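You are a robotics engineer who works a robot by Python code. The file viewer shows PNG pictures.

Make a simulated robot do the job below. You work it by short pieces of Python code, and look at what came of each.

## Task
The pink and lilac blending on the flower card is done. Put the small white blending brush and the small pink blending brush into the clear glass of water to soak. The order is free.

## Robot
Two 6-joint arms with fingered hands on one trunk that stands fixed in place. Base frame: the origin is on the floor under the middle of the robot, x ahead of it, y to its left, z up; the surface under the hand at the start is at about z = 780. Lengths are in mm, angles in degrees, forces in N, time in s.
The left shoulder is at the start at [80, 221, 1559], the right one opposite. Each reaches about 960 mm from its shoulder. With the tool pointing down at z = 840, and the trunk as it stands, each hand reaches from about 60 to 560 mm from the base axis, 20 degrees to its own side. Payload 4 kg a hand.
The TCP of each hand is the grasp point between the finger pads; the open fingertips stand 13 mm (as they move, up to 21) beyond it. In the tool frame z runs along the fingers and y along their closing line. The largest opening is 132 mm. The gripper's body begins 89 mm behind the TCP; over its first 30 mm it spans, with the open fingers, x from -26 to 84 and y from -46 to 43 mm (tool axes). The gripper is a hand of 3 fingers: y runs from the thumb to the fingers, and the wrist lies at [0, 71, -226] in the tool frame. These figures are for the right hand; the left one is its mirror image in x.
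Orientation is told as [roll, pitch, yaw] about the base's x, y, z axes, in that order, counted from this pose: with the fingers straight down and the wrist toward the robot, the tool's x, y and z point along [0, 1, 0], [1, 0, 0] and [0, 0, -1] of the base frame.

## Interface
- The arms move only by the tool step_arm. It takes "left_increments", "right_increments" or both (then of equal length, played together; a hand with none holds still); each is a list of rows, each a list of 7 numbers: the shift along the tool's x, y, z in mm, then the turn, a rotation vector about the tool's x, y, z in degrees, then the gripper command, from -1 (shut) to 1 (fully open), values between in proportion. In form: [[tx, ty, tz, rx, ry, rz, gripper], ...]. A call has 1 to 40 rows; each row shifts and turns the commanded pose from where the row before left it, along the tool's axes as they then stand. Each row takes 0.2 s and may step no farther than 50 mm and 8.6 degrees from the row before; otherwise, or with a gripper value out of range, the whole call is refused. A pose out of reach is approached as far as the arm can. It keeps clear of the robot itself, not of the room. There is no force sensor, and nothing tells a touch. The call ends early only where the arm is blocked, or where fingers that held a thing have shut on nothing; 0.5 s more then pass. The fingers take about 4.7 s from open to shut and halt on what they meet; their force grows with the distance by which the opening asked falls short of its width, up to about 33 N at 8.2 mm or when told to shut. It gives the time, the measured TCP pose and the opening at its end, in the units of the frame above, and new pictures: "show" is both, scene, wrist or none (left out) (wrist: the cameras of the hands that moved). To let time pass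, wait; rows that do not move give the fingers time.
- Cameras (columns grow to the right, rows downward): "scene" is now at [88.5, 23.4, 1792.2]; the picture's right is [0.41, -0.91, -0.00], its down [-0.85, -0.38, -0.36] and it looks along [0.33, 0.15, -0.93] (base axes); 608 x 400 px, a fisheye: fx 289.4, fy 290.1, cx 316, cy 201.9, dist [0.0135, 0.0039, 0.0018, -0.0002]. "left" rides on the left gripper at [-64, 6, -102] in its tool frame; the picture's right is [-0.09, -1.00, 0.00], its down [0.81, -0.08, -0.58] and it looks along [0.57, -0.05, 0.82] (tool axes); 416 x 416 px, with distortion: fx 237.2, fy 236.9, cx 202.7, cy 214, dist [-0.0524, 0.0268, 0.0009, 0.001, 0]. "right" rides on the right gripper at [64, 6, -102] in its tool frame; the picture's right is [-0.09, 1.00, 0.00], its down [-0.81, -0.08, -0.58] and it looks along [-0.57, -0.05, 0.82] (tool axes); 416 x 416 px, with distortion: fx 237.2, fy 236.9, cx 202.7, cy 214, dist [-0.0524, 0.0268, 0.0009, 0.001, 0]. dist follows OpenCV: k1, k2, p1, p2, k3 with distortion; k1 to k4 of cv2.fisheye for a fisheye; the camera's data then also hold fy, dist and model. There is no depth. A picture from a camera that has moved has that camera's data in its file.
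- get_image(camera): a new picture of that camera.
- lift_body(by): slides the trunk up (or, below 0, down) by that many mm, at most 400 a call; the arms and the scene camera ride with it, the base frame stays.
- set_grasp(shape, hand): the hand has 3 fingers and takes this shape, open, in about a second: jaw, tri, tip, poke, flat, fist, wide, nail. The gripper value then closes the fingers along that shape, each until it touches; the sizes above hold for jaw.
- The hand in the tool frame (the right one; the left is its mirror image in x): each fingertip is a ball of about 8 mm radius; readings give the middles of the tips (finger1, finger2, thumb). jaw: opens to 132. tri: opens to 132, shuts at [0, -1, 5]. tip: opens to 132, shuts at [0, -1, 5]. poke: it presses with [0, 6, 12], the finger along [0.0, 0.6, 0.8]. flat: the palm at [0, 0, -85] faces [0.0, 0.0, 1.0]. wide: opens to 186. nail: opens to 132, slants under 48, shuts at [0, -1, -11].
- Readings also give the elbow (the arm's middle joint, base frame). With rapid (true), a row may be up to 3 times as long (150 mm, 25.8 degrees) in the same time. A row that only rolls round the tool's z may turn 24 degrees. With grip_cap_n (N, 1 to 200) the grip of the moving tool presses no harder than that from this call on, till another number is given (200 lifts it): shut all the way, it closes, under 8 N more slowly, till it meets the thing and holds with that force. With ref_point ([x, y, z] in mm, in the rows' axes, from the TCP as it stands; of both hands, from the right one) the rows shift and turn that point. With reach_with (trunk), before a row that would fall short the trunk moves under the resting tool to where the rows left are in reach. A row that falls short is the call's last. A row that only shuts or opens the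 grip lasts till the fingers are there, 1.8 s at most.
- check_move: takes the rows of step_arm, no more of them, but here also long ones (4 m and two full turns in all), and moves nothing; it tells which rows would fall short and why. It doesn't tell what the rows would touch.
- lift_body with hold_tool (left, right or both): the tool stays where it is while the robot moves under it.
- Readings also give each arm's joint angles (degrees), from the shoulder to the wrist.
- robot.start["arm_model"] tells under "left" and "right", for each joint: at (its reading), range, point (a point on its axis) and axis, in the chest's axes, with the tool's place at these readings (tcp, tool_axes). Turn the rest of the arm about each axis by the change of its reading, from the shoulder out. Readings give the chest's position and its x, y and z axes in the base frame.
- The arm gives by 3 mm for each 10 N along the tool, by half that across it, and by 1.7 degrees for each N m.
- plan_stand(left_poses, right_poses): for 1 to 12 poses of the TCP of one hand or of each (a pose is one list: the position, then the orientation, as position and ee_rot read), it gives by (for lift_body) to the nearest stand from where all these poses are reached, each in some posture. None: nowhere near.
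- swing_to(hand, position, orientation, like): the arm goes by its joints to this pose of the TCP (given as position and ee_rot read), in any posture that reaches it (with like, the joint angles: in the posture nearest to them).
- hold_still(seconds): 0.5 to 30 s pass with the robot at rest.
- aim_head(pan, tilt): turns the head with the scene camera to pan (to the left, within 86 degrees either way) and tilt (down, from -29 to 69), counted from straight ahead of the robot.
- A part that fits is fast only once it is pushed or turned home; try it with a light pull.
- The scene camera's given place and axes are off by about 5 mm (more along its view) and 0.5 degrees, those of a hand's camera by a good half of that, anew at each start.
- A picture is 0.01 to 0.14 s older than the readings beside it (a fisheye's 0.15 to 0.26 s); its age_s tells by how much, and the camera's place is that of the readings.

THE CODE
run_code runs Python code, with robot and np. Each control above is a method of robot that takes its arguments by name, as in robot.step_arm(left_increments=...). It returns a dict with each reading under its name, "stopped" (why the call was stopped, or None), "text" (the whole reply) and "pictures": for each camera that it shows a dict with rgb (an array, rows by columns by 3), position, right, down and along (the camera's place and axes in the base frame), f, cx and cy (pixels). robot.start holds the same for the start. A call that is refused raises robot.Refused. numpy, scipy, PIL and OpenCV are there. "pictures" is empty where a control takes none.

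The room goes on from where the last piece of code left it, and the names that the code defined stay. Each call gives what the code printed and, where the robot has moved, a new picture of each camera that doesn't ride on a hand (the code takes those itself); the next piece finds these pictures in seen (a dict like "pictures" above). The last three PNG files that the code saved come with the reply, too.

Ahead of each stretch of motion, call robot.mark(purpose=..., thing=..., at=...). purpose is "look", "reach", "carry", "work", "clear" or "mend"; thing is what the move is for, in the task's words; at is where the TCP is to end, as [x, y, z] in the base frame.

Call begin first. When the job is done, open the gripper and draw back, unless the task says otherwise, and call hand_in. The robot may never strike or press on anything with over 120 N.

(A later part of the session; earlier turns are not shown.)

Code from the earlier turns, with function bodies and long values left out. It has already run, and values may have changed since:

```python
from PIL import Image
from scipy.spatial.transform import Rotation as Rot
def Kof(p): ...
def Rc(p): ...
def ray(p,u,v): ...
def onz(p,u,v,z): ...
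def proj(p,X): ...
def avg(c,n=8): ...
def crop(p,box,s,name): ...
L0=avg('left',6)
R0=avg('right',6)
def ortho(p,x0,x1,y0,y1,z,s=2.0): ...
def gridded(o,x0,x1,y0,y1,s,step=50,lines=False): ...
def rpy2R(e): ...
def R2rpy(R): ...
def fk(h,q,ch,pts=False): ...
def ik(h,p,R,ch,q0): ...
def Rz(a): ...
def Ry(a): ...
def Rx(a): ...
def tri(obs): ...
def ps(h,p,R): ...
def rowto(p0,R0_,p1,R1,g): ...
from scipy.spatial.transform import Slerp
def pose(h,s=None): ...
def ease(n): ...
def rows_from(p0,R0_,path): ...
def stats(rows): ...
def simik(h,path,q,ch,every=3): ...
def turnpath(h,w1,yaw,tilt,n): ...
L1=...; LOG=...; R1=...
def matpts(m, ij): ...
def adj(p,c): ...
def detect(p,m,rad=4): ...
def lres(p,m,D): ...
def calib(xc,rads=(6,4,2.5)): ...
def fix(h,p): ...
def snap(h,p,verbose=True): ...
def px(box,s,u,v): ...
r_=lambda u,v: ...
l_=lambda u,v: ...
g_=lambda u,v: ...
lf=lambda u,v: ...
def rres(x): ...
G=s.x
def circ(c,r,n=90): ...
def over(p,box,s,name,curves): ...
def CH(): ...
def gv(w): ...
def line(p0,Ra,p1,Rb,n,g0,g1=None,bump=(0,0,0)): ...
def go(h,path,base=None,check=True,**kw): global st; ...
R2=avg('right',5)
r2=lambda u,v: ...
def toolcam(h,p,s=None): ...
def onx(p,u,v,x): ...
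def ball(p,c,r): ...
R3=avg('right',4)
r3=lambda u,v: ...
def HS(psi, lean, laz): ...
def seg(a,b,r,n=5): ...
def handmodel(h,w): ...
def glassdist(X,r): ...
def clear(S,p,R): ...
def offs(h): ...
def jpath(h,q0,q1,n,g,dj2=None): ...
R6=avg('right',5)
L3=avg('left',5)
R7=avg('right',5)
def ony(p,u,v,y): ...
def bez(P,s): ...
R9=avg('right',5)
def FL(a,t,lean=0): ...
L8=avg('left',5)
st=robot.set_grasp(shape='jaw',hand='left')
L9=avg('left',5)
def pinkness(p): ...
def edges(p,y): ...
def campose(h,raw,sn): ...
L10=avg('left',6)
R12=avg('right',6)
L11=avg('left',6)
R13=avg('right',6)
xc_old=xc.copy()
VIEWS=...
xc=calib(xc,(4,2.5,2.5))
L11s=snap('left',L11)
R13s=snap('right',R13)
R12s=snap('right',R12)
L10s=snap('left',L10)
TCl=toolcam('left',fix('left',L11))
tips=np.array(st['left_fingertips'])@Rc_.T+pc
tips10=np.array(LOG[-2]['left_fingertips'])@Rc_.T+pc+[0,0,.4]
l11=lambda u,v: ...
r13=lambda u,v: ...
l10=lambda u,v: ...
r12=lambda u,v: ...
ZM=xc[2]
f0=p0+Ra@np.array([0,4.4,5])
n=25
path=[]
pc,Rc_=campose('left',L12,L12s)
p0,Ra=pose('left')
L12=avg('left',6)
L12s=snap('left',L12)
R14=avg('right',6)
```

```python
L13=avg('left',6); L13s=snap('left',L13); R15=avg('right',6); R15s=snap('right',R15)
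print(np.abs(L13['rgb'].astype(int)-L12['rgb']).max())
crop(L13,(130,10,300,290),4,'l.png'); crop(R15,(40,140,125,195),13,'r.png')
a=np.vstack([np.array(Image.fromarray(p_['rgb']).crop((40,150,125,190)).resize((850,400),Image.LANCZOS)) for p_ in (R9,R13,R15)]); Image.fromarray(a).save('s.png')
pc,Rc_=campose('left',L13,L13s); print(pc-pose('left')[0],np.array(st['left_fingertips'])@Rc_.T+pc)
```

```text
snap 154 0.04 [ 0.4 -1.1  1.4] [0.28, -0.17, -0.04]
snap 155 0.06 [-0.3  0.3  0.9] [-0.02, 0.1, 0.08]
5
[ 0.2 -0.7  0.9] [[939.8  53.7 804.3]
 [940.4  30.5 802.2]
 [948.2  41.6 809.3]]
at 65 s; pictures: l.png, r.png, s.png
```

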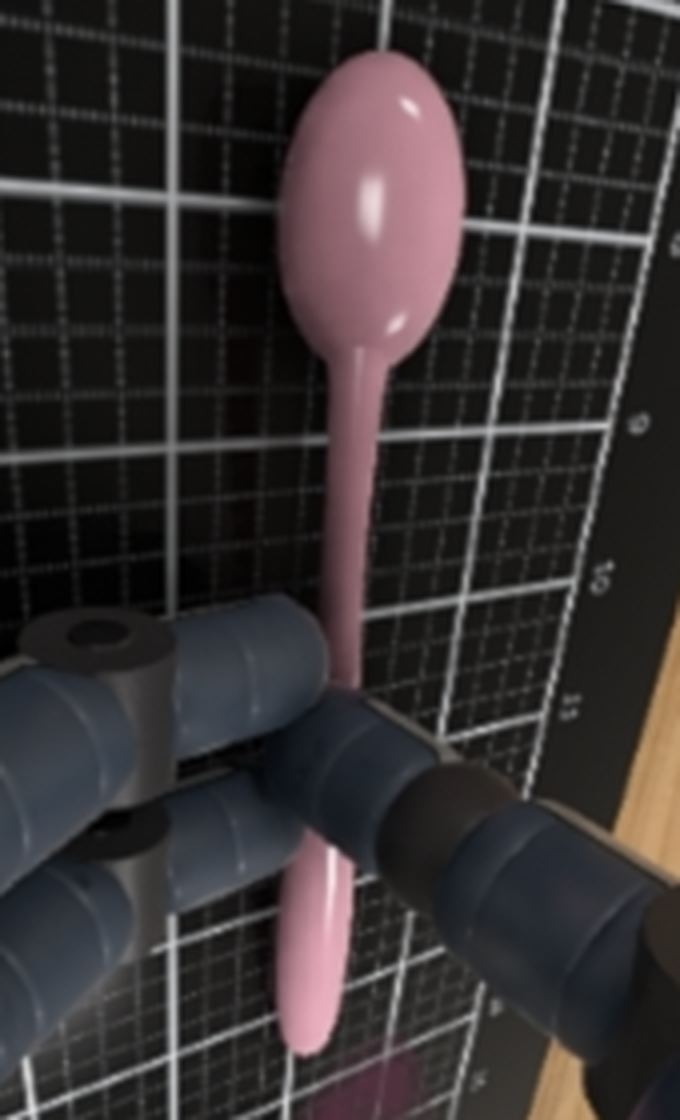

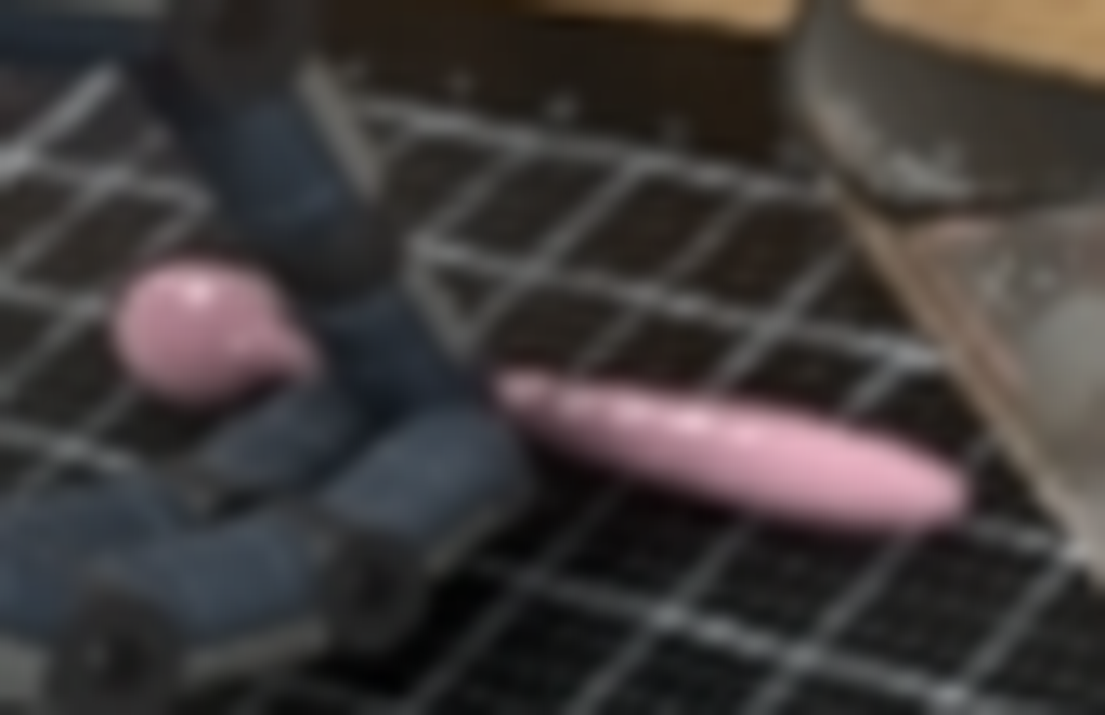

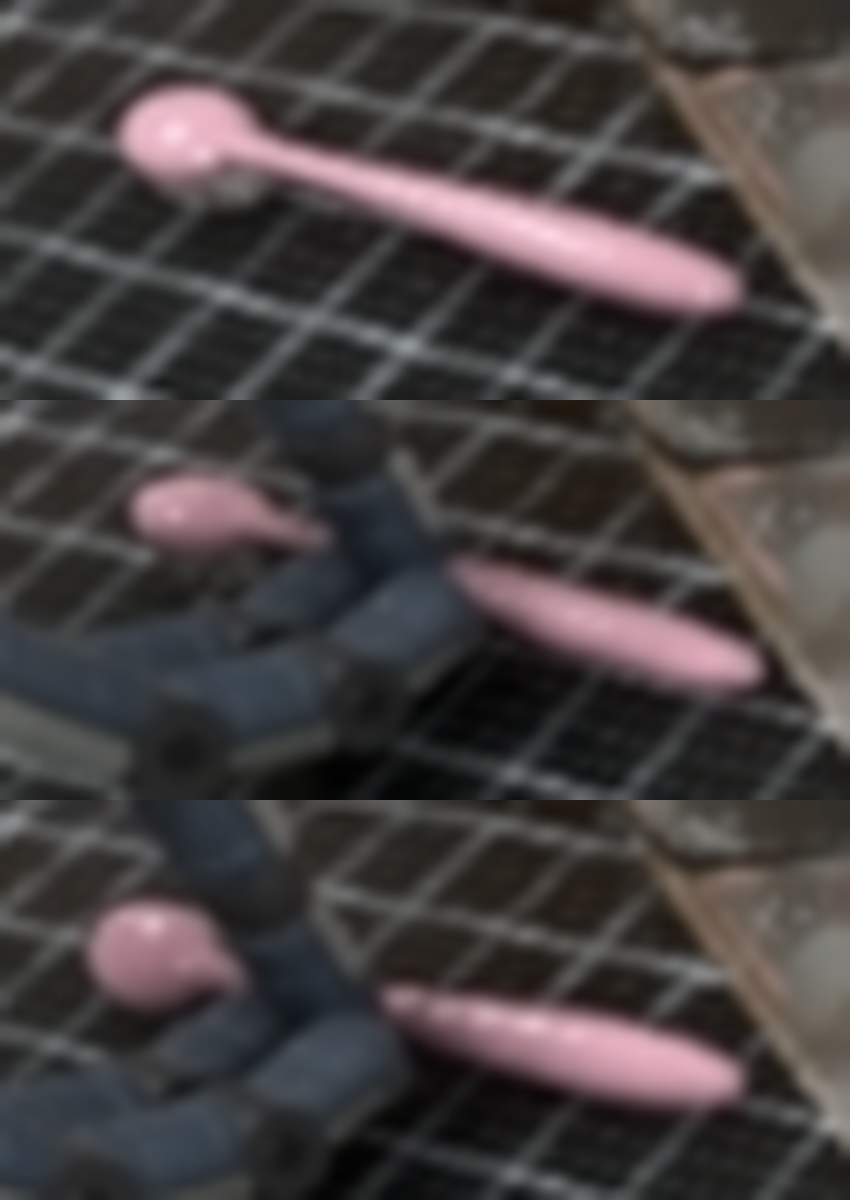

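```python
l13=lambda u,v:(L13s,*px((130,10),4,u,v)); r15=lambda u,v:(R15s,*px((40,140),13,u,v))
print('head',tri([l13(372,210),r15(200,330)]),'end',tri([l13(304,1045),r15(955,493)]))
n1=onz(*l13(358,365),ZM+10.3); n2=onz(*l13(345,560),ZM+9.2); n3=onz(*l13(314,930),ZM+4.8); print(n1,n2,n3)
nk=n1+(n2-n1)*(n1[1]-66)/(n1[1]-n2[1]); a=np.degrees(np.arctan2(n3[0]-n1[0],n1[1]-n3[1])); print(nk,a)
Rn=FL(a,27.5,1.5); pN=nk-Rn@np.array([0,-0.7,8.3]); print(pN,'finger at open 8',pN+Rn@[0,12,5]-[0,0,ZM],'at shut',pN+Rn@[0,7.7,5]-[0,0,ZM],'thumb',pN+Rn@[0,-12.8,4]-[0,0,ZM])
pN=pN-[0.1,0,0.5]
p0,Ra=pose('left'); sl=Slerp([0,1],Rot.from_matrix([Ra,Rn]))
path=[(bez([p0,p0+[-2,12,8],pN+[-2,0,14],pN],s),sl(min(1,s*1.3)).as_matrix(),gv(8.5)) for s in ease(11)]
simik('left',path,st['left_joint angles'],CH(),1)
print(robot.check_move(left_increments=rows_from(p0,Ra,path))['text'])
```

```text
head (array([951.8, 101. , 799.6]), [array([0.6, 0. ]), array([-0. ,  0.1])]) end (array([961.2, -32.9, 790.7]), [array([0.8, 0.1]), array([-0.1,  0.3])])
[953.6  85.7 797. ] [955.2  62.3 795.9] [959.6  -3.6 791.5]
[955.  66. 796.] 3.818054330428533
[950.6  65.5 803.1] finger at open 8 [942.2  65.2   6.4] at shut [946.   65.4   8.4] thumb [963.7  66.3  18.8]
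0 [941.2  43.2 808.4] [ -15.2   71.3   37.3  -24.5  -40.1 -158.8] 0.0
1 [941.   45.5 809.8] [ -15.1   71.6   37.   -24.4  -40.5 -158.7] 0.0
2 [941.2  48.8 811.5] [ -14.8   72.3   36.2  -24.4  -41.  -158.3] 0.0
3 [942.   52.7 812.9] [ -14.6   73.3   34.7  -24.5  -41.2 -157.8] 0.0
4 [943.5  56.6 813.6] [ -14.3   74.8   32.2  -24.9  -41.1 -156.8] 0.0
5 [945.3  60.1 813.1] [ -14.    76.6   28.6  -25.7  -40.4 -155.3] 0.0
6 [947.2  62.8 811.4] [ -13.8   79.    23.7  -27.   -39.  -153.2] 0.0
7 [948.8  64.5 808.8] [ -13.7   81.2   18.9  -28.5  -37.1 -151.1] 0.0
8 [949.8  65.3 805.9] [ -13.6   82.3   16.2  -29.4  -35.6 -149.9] 0.0
9 [950.3  65.5 803.5] [ -13.6   83.8   12.5  -30.9  -33.8 -148. ] 0.0
10 [950.5  65.5 802.6] [ -13.6   83.7   12.5  -31.   -33.7 -148. ] 0.1
every row is in reach
left fingertips at the last pose, as now bent (base frame): [[950.0, 77.0, 795.0], [951.0, 53.0, 795.0], [959.0, 66.0, 801.0]]
at 65 s; pictures: scene
```

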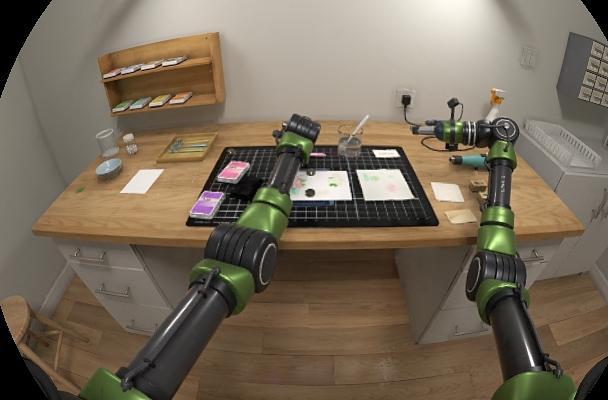

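```python
nk=n1+(n2-n1)*(n1[1]-64.5)/(n1[1]-n2[1])
Rn=FL(2.5,29,0.8); pN=nk-Rn@np.array([0,-0.7,8.6])-[0.1,0,0.4]; print(pN,'finger at open 8',pN+Rn@[0,12,5]-[0,0,ZM],'at shut',pN+Rn@[0,7.7,5]-[0,0,ZM])
p0=np.array([942.5,42.6,805.9]); sl=Slerp([0,1],Rot.from_matrix([Ra,Rn]))
path=[(bez([p0,p0+[-2,12,8],pN+[-2,0,14],pN],s),sl(min(1,s*1.3)).as_matrix(),gv(8.5)) for s in ease(11)]
robot.mark(purpose="mend",thing="small pink blending brush",at=[float(v) for v in pN])
go('left',path,base=(p0,Ra))
L14=avg('left',6); L14s=snap('left',L14); pc,Rc_=campose('left',L14,L14s); tips=np.array(st['left_fingertips'])@Rc_.T+pc; print(pc-pose('left')[0],tips-[0,0,ZM])
TCl=toolcam('left',fix('left',L14))
over(TCl,(120,60,300,280),5,'l.png',[ball(TCl,c,8) for c in st['left_fingertips']])
R16=avg('right',6); crop(R16,(20,125,125,205),11,'r.png')
```

```text
[950.2  64.2 802.8] finger at open 8 [942.2  64.    5.9] at shut [945.9  64.1   8. ]
(11, np.float64(4.1), np.float64(0.8)) stopped None 
 pos [950.6  64.5 804.2] err [0.4 0.3 1.4] rot err [0.2 0.3 0.1] 
 width 8.8 tips [[-12.2, 12.0, 4.6], [11.8, 12.0, 4.8], [-0.8, -13.6, 4.0]] 
 q [-13.4, 77.4, 0.0, 26.0, -25.3, -38.0, -154.6] chest [4.1, -0.9, 975.1]
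snap 139 0.05 [ 1.2 -0.8  1.6] [0.16, -0.23, 0.01]
[ 0.8 -0.5  1.2] [[942.5  76.    9.2]
 [943.7  52.    8.5]
 [965.2  65.3  21.7]]
at 67 s; pictures: scene, l.png, r.png
```

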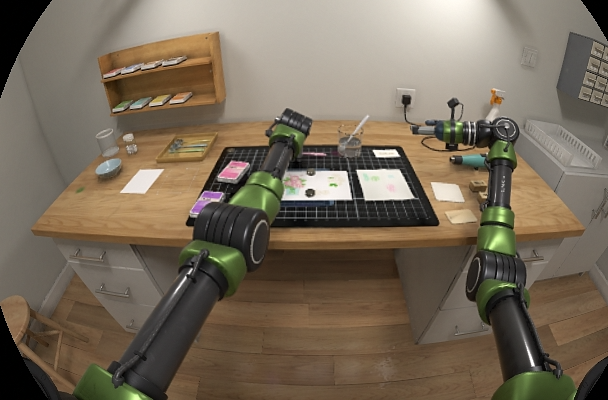

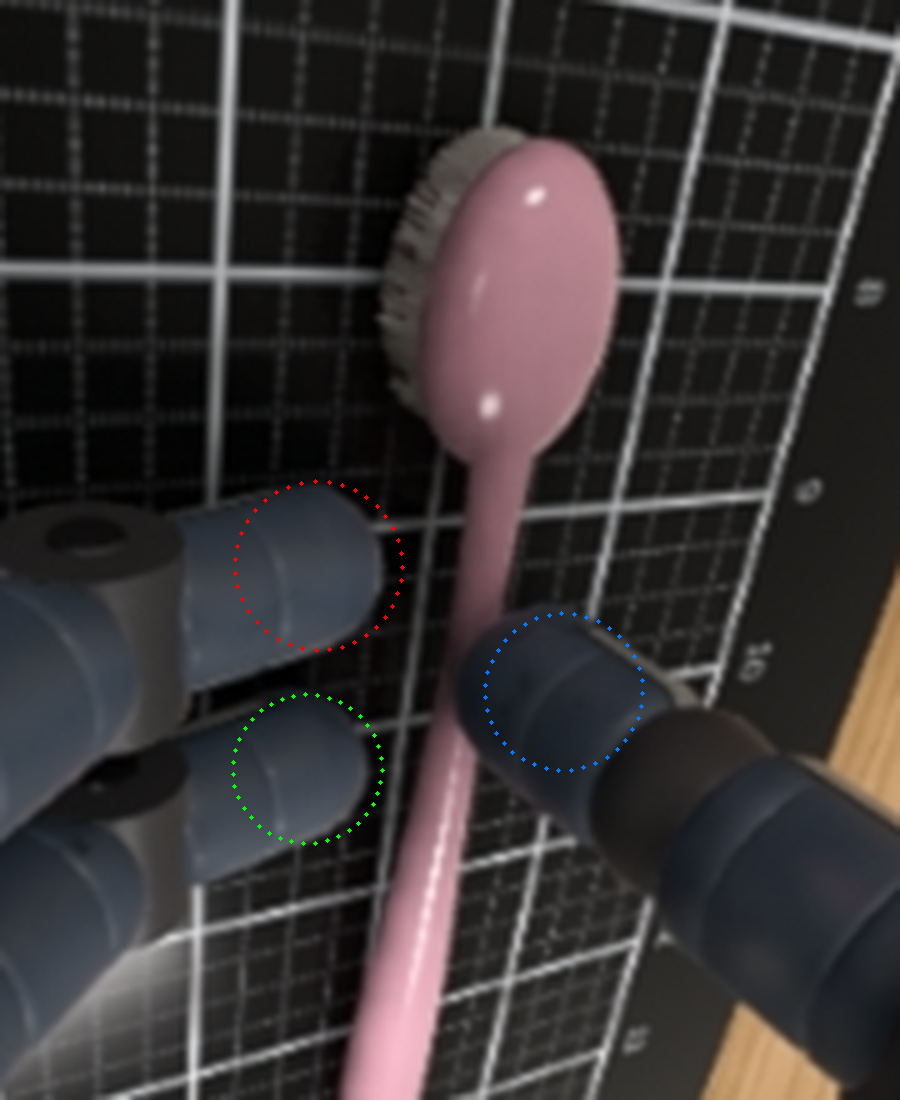

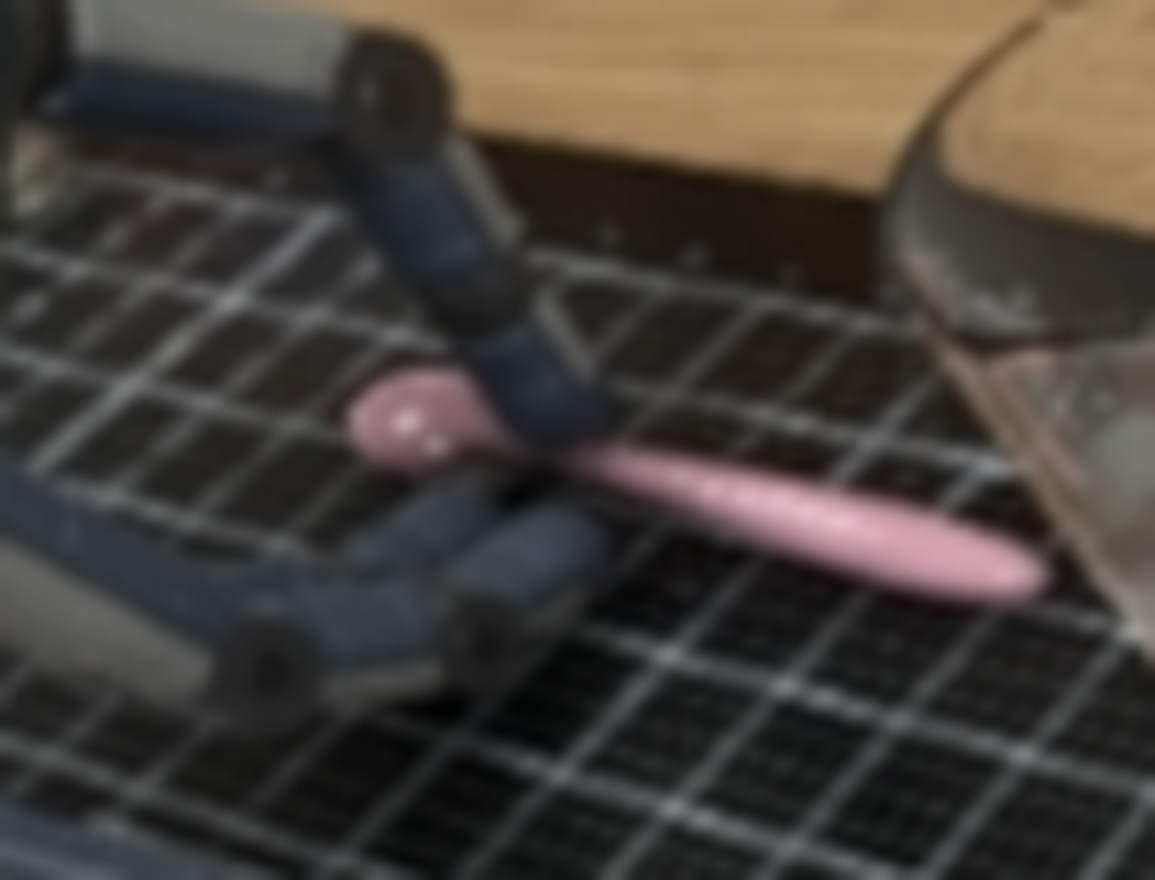

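```python
ims=[L14['rgb']]
for i in range(3):
    st=robot.hold_still(seconds=0.55); ims.append(robot.get_image(camera='left')['pictures']['left']['rgb'])
Image.fromarray(np.hstack([np.array(Image.fromarray(a_).crop((175,70,255,260)).resize((320,760),Image.LANCZOS)) for a_ in ims])).save('l.png')
print(st['clock'],st['left_position'],st['left_fingertips'])
TCo=toolcam('left',adj(L14,xc_old[4:10]))
q=dict(TCl); q['rgb']=L0['rgb']; over(q,(10,130,110,230),6,'a.png',[ball(TCl,c,8) for c in [[-12,74.3,5],[12,74.3,5]]]); over(q,(300,170,400,270),6,'b.png',[ball(TCl,[0,-75,4],9)])
q=dict(TCo); q['rgb']=L0['rgb']; over(q,(10,130,110,230),6,'c.png',[ball(TCo,c,8) for c in [[-12,74.3,5],[12,74.3,5]]]); over(q,(300,170,400,270),6,'d.png',[ball(TCo,[0,-75,4],9)])
Image.fromarray(np.vstack([np.hstack([np.array(Image.open(n_+'.png')) for n_ in r]) for r in ('ab','cd')])).save('s.png')
Image.open('l.png').save('l2.png'); crop(avg('right',4),(20,125,125,205),11,'r.png')
```

```text
69.2 [950.5, 64.6, 804.5] [[-12.2, 12.0, 4.6], [11.6, 12.2, 5.0], [0.0, -12.3, 3.9]]
at 69 s; pictures: scene, s.png, l2.png, r.png
```

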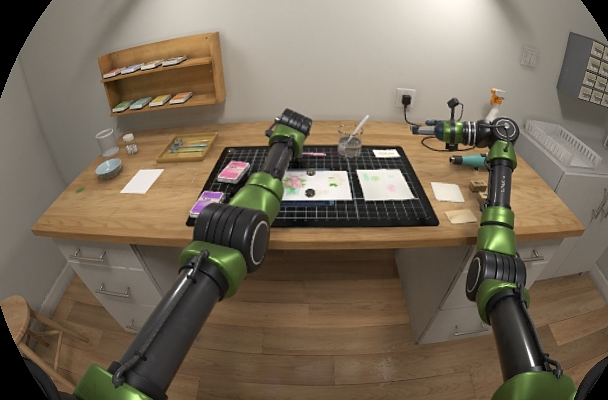

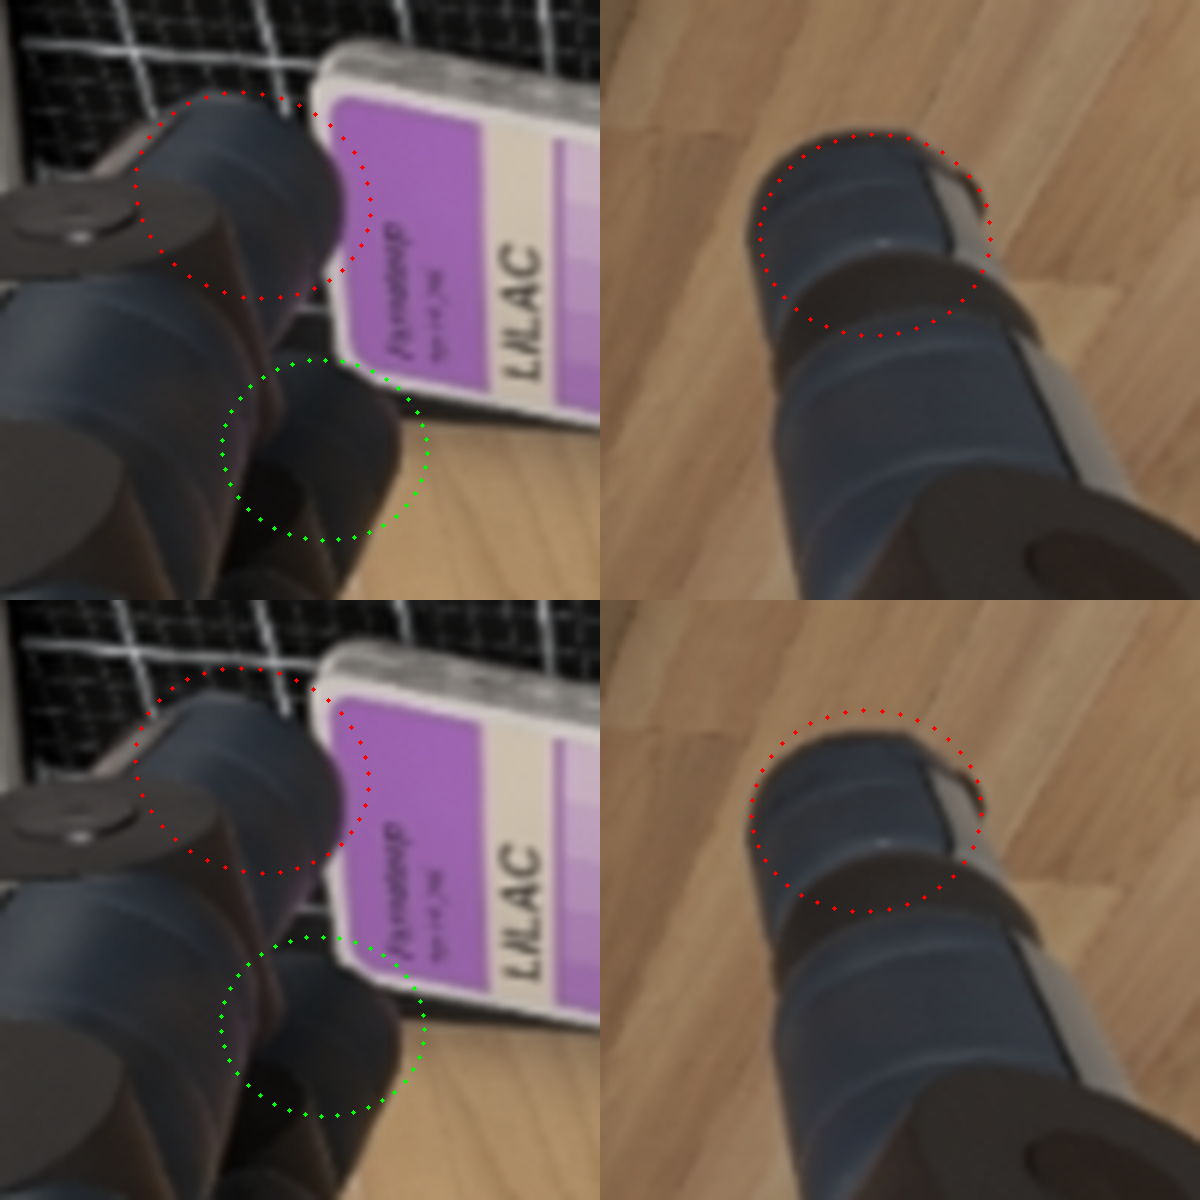

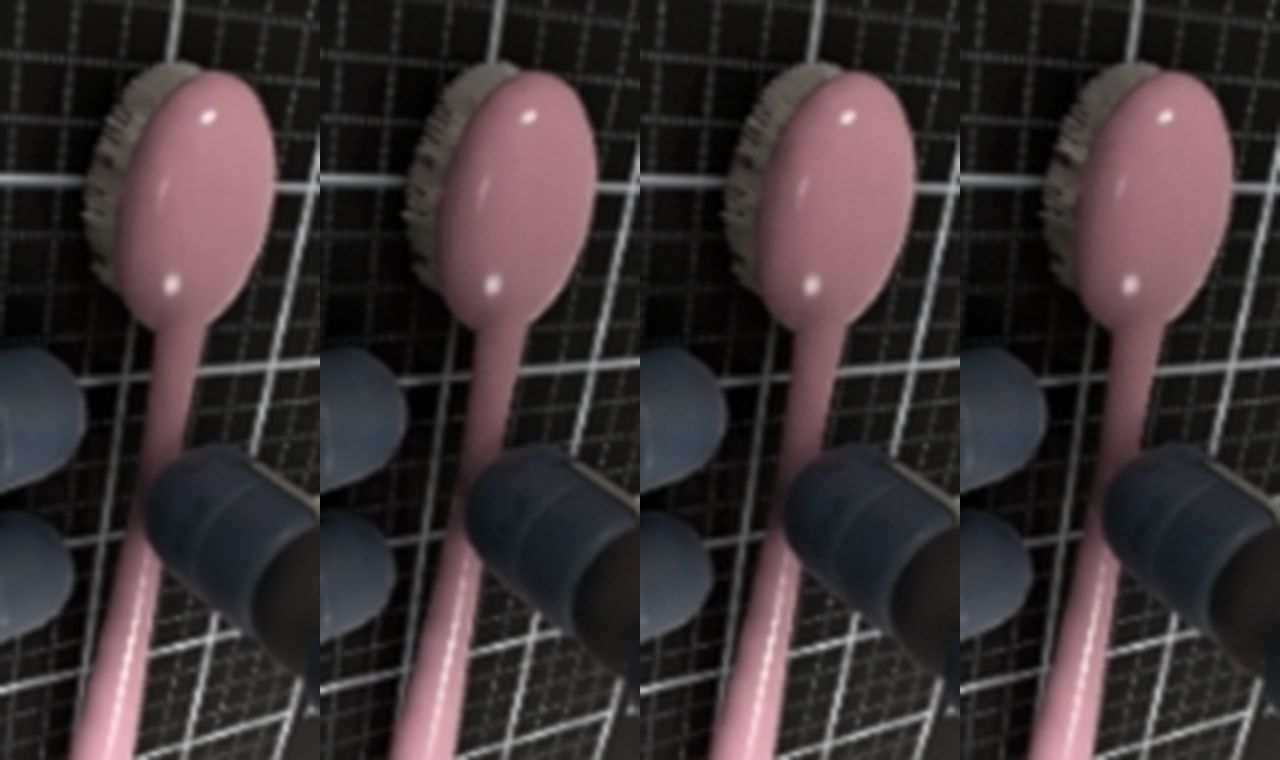

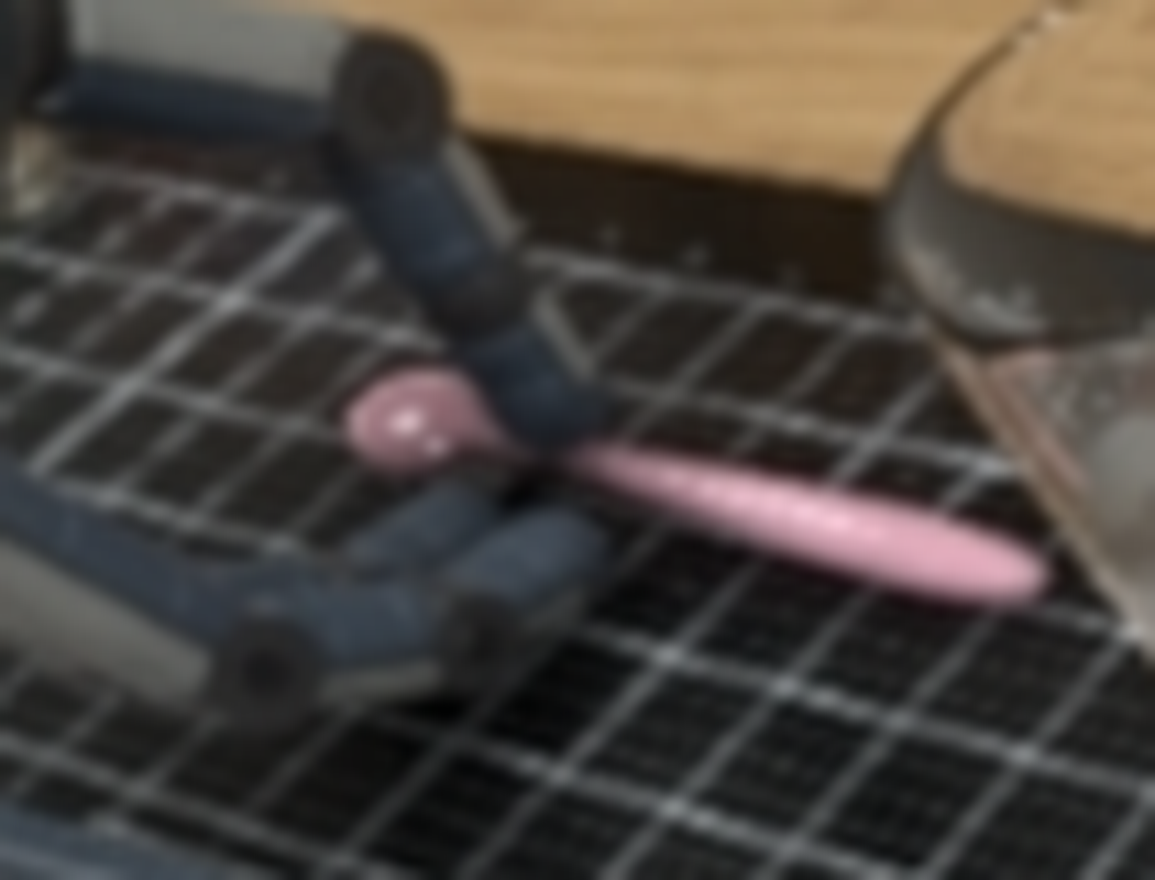

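```python
p0,Ra=pose('left'); fT=np.array([0,12,5.]); f0=p0+Ra@fT
Rn=FL(0.7,31.7,1.5); f1=f0+[6.0,-23.5,0.1]; sl=Slerp([0,1],Rot.from_matrix([Ra,Rn])); path=[]
for s in ease(9):
    R=sl(min(1,s*1.4)).as_matrix(); f=bez([f0,f0+[6,-2,4],f1+[0,6,4],f1],s); path.append((f-R@fT,R,gv(8.5)))
simik('left',path,st['left_joint angles'],CH(),2)
robot.mark(purpose="mend",thing="small pink blending brush",at=[float(v) for v in path[-1][0]])
go('left',path)
L15=avg('left',6); L15s=snap('left',L15); pc,Rc_=campose('left',L15,L15s); tips=np.array(st['left_fingertips'])@Rc_.T+pc; print(pc-pose('left')[0],tips-[0,0,ZM])
crop(L15,(100,40,310,320),4,'l.png')
R17=avg('right',6); crop(R17,(10,120,130,220),9,'r.png')
print('cam pos now / first attempt',L15s['position'],L10s['position'],L11s['position'])
```

```text
0 [951.1  64.3 804.9] [ -13.3   77.6   25.   -25.3  -37.3 -154.5] 0.0
2 [953.9  60.6 807. ] [ -13.5   78.    24.1  -25.9  -35.8 -154.2] 0.0
4 [955.6  51.6 807.8] [ -14.1   77.6   24.5  -26.7  -34.5 -153.8] 0.0
6 [955.9  43.4 806.3] [ -14.7   77.8   23.4  -28.2  -33.4 -152.4] 0.0
8 [956.   40.7 805. ] [ -14.9   78.3   22.1  -29.1  -32.9 -151.4] 0.0
(9, np.float64(5.0), np.float64(0.8)) stopped None 
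 pos [956.3  40.9 805.3] err [0.3 0.2 0.3] rot err [0.  0.4 0.2] 
 width 9.0 tips [[-12.2, 12.0, 4.6], [11.8, 10.8, 5.0], [-0.5, -13.7, 5.0]] 
 q [-15.0, 79.8, 0.0, 19.7, -30.4, -32.3, -149.8] chest [4.1, -0.8, 975.1]
snap 124 0.04 [-0.2 -0.6  2. ] [0.19, -0.15, -0.04]
[-0.4 -0.4  1.7] [[947.8  52.9  10.5]
 [949.5  28.9  10.1]
 [970.2  41.2  23.1]]
cam pos now / first attempt [897.8  98.7 888.3] [897.7  93.3 892.6] [897.6  93.5 892.1]
at 71 s; pictures: scene, l.png, r.png
```

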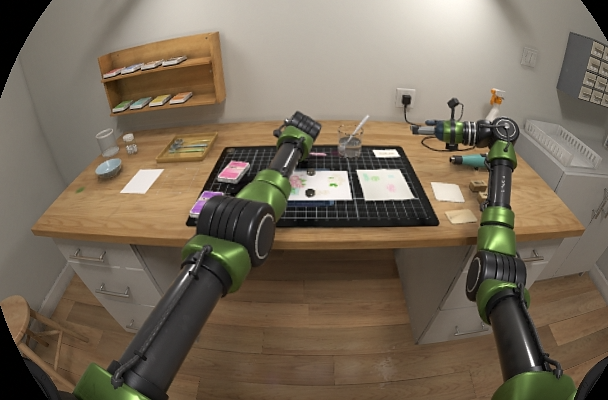

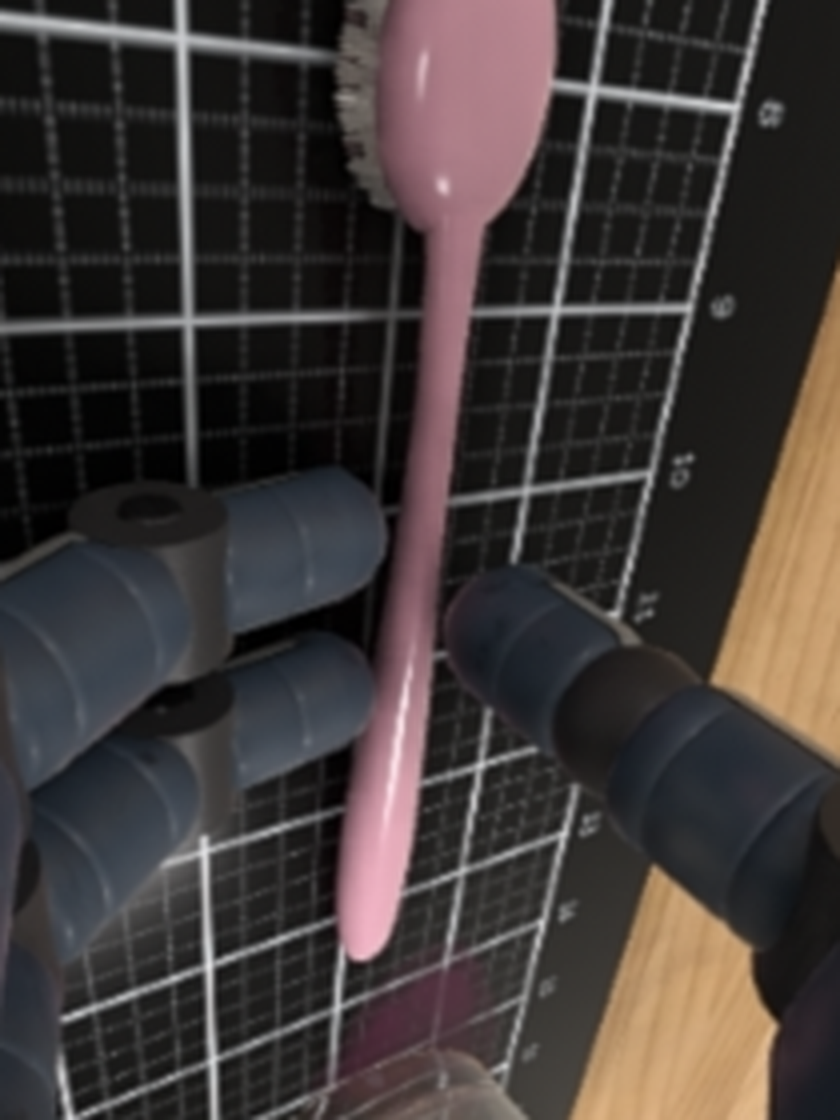

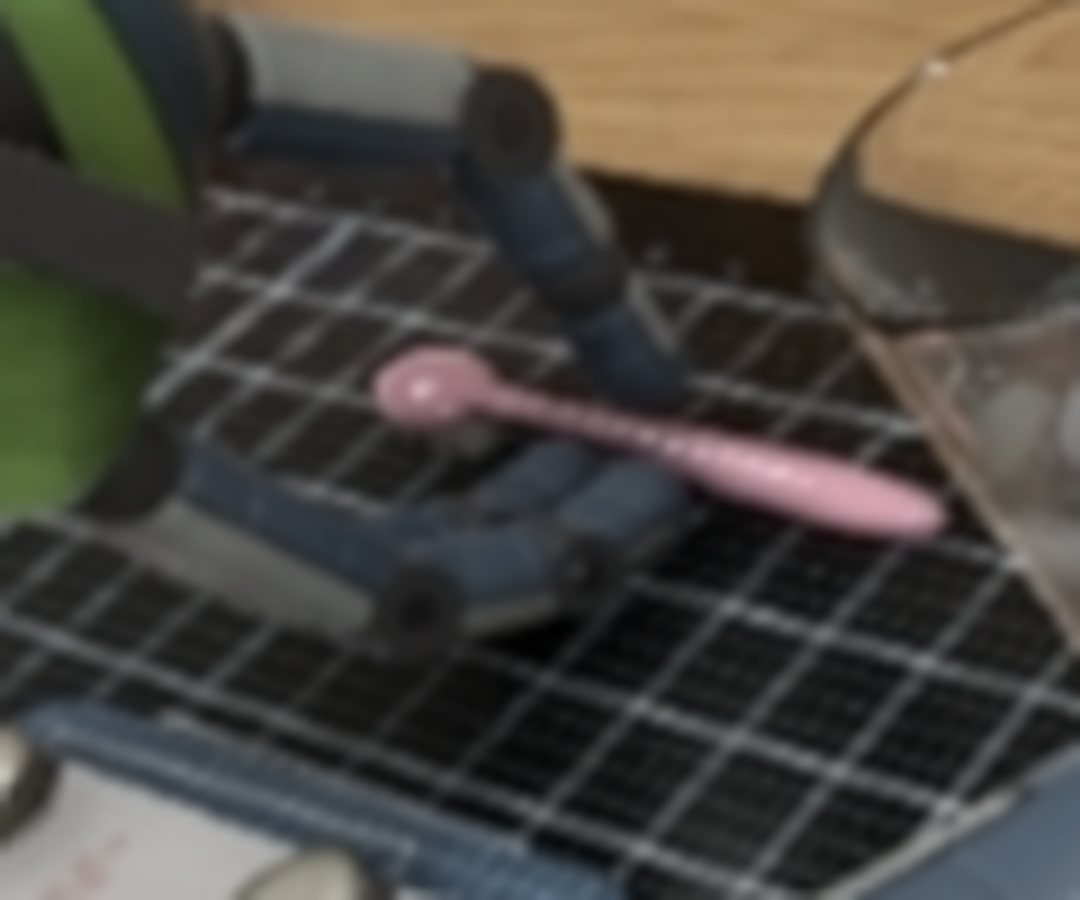

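```python
p0,Ra=pose('left'); f0=p0+Ra@fT
Rn=FL(1.5,32.2,1.5); f1=f0+[2.6,5,-3.8]; sl=Slerp([0,1],Rot.from_matrix([Ra,Rn])); path=[]
for s in ease(4):
    R=sl(min(1,s*1.4)).as_matrix(); f=f0+(f1-f0)*s; path.append((f-R@fT,R,gv(8.5)))
simik('left',path,st['left_joint angles'],CH(),2)
go('left',path)
L16=avg('left',6); L16s=snap('left',L16); pc,Rc_=campose('left',L16,L16s); tips=np.array(st['left_fingertips'])@Rc_.T+pc; print(pc-pose('left')[0],tips-[0,0,ZM])
crop(L16,(100,40,310,320),4,'l.png')
R18=avg('right',6); crop(R18,(10,120,130,220),9,'r.png')
print('cam pos',L16s['position'])
```

```text
0 [956.7  41.7 804.7] [ -14.9   79.6   19.6  -30.5  -32.1 -149.8] 0.0
2 [958.3  45.2 802.2] [ -14.8   78.5   21.   -31.3  -31.9 -149.1] 0.0
3 [958.7  46.  801.6] [ -14.7   78.7   20.5  -31.4  -31.6 -148.9] 0.0
(4, np.float64(2.3), np.float64(0.5)) stopped None 
 pos [957.6  42.3 803.5] err [-1.1 -3.7  1.9] rot err [-0.2 -0.  -0.1] 
 width 8.2 tips [[-11.7, 10.9, 5.6], [12.3, 9.8, 4.8], [-0.5, -13.7, 5.0]] 
 q [-14.9, 78.3, 0.0, 22.0, -30.7, -32.4, -149.5] chest [3.3, -1.2, 975.1]
snap 123 0.05 [ 0.  -1.9  1.1] [0.14, -0.17, 0.01]
[-0.2 -1.7  0.8] [[950.9  52.4   7.4]
 [952.   28.4   8.1]
 [971.7  41.4  20.7]]
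cam pos [897.1 101.  886.5]
at 73 s; pictures: scene, l.png, r.png
```

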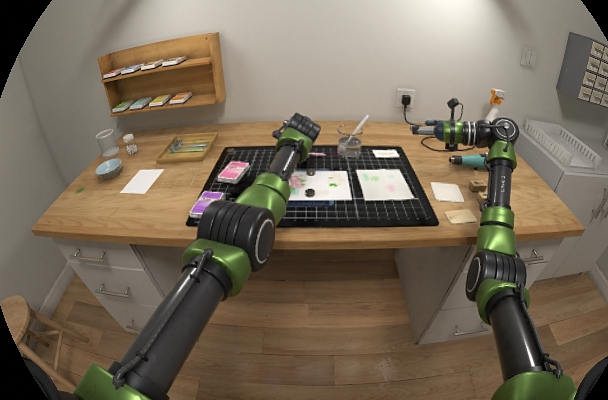

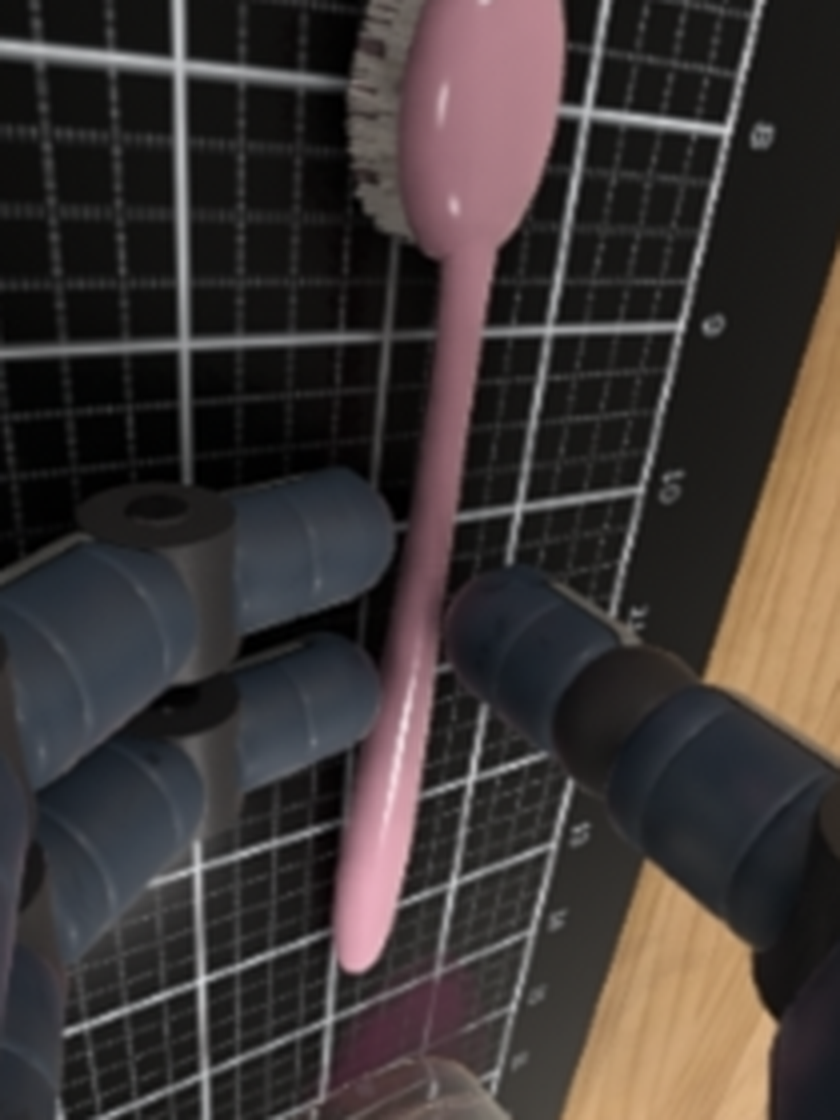

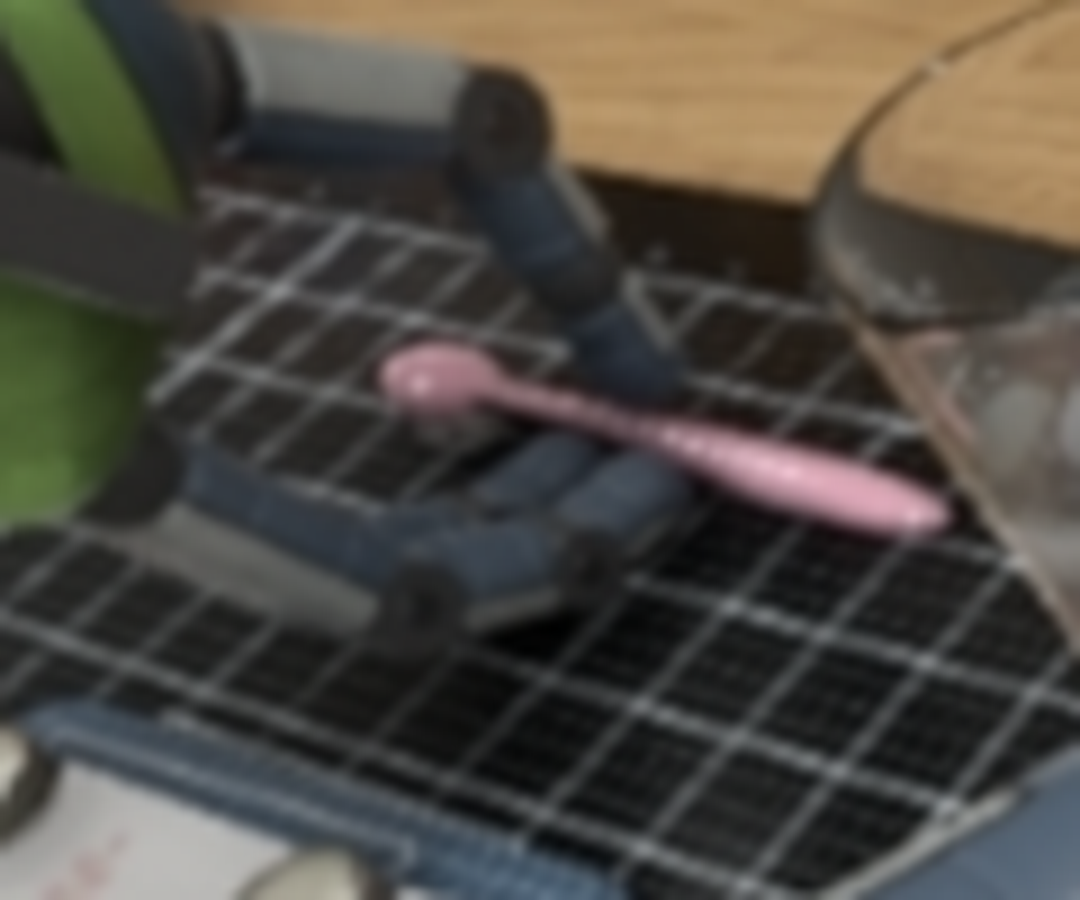

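```python
p,R=pose('left'); gP=gv(1.0)
go('left',[(p,R,gP)]*3,grip_cap_n=4,check=False)
L17=avg('left',6); L17s=snap('left',L17); pc,Rc_=campose('left',L17,L17s); print(st['clock'],pc-pose('left')[0],np.array(st['left_fingertips'])@Rc_.T+pc-[0,0,ZM])
crop(L17,(100,40,310,320),4,'l.png')
R19=avg('right',6); crop(R19,(10,120,130,220),9,'r.png')
```

```text
(3, np.float64(0.0), np.float64(0.0)) stopped None 
 pos [958.1  43.3 803.1] err [ 0.5  1.  -0.4] rot err [-0.   0.  -0.1] 
 width 2.3 tips [[-11.7, 7.5, 5.6], [11.3, 8.6, 4.5], [-0.3, -11.1, 4.0]] 
 q [-14.8, 78.5, 0.0, 21.5, -30.9, -32.0, -149.3] chest [3.6, -0.9, 975.1]
snap 116 0.05 [ 0.2 -1.1  0.8] [0.26, -0.14, -0.04]
74.0 [ 0.1 -0.6  0.4] [[954.5  54.5   8.4]
 [953.5  31.5   8.2]
 [969.7  43.2  19.4]]
at 74 s; pictures: scene, l.png, r.png
```

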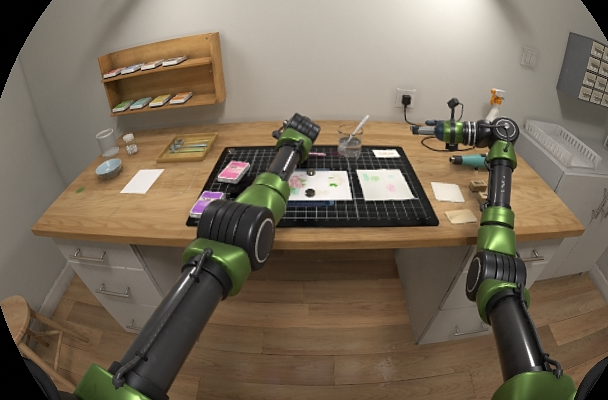

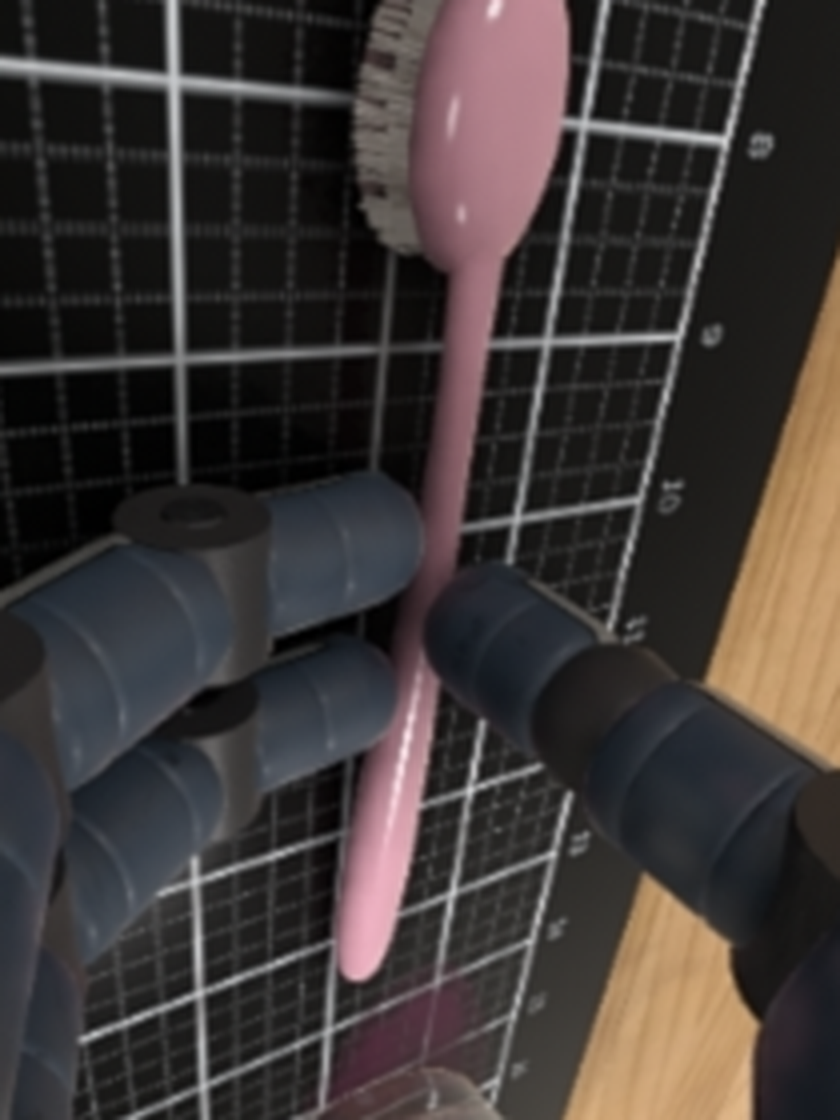

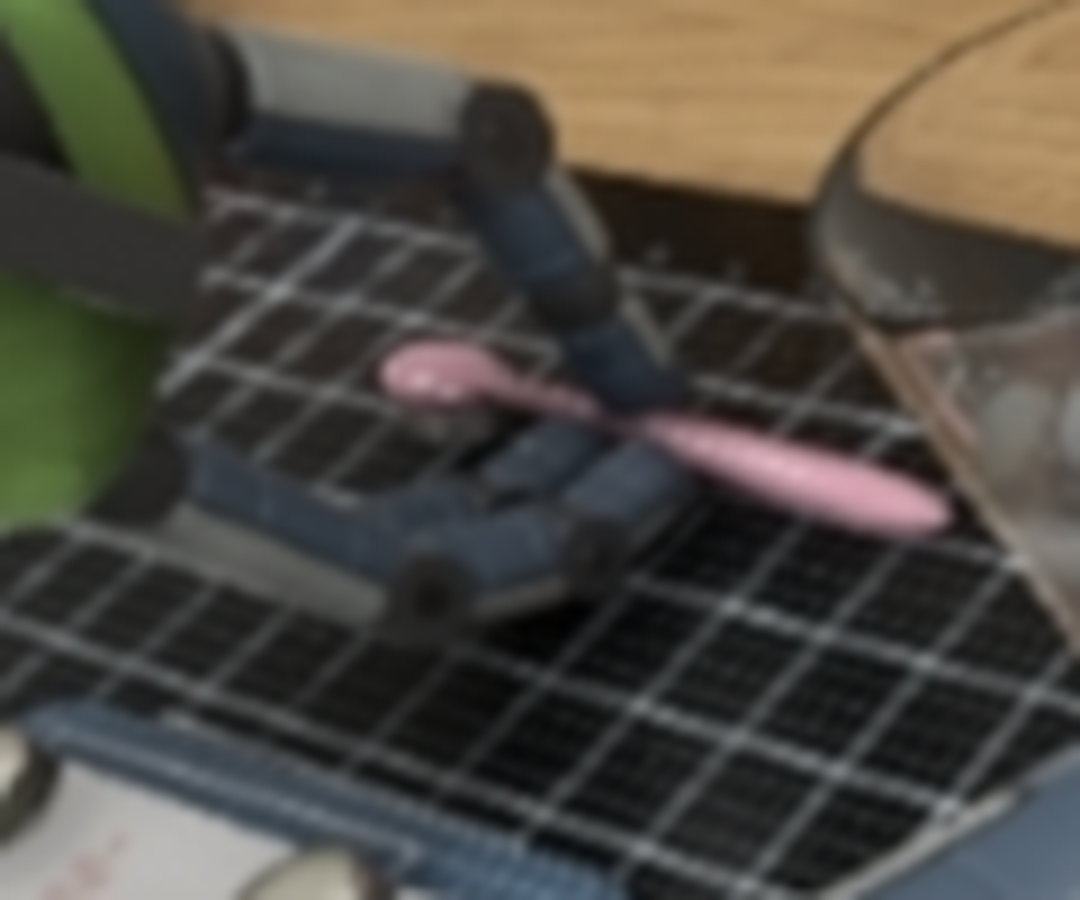

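```python
robot.mark(purpose="carry",thing="small pink blending brush",at=[948,-108,905])
p0,Ra=pose('left')
go('left',[(bez([p0,p0+[0,0,10],p0+[-6,0,14],p0+[-25,0,15]],s),Ra,gP) for s in ease(8)])
L18=avg('left',6); L18s=snap('left',L18)
crop(L18,(100,40,310,320),4,'l.png')
R20=avg('right',6); crop(R20,(10,120,130,220),9,'r.png')
```

```text
(8, np.float64(6.5), np.float64(0.0)) stopped None 
 pos [932.4  45.1 816.3] err [-0.7  1.8 -1.8] rot err [ 0.3 -0.2  0.4] 
 width 2.6 tips [[-11.9, 7.9, 5.1], [12.3, 8.9, 5.1], [-0.9, -9.5, 3.9]] 
 q [-15.3, 68.7, 0.0, 43.9, -24.4, -43.3, -157.9] chest [4.3, -0.8, 975.1]
snap 162 0.05 [-0.5 -0.6  0.2] [0.22, -0.21, -0.05]
at 77 s; pictures: scene, l.png, r.png
```

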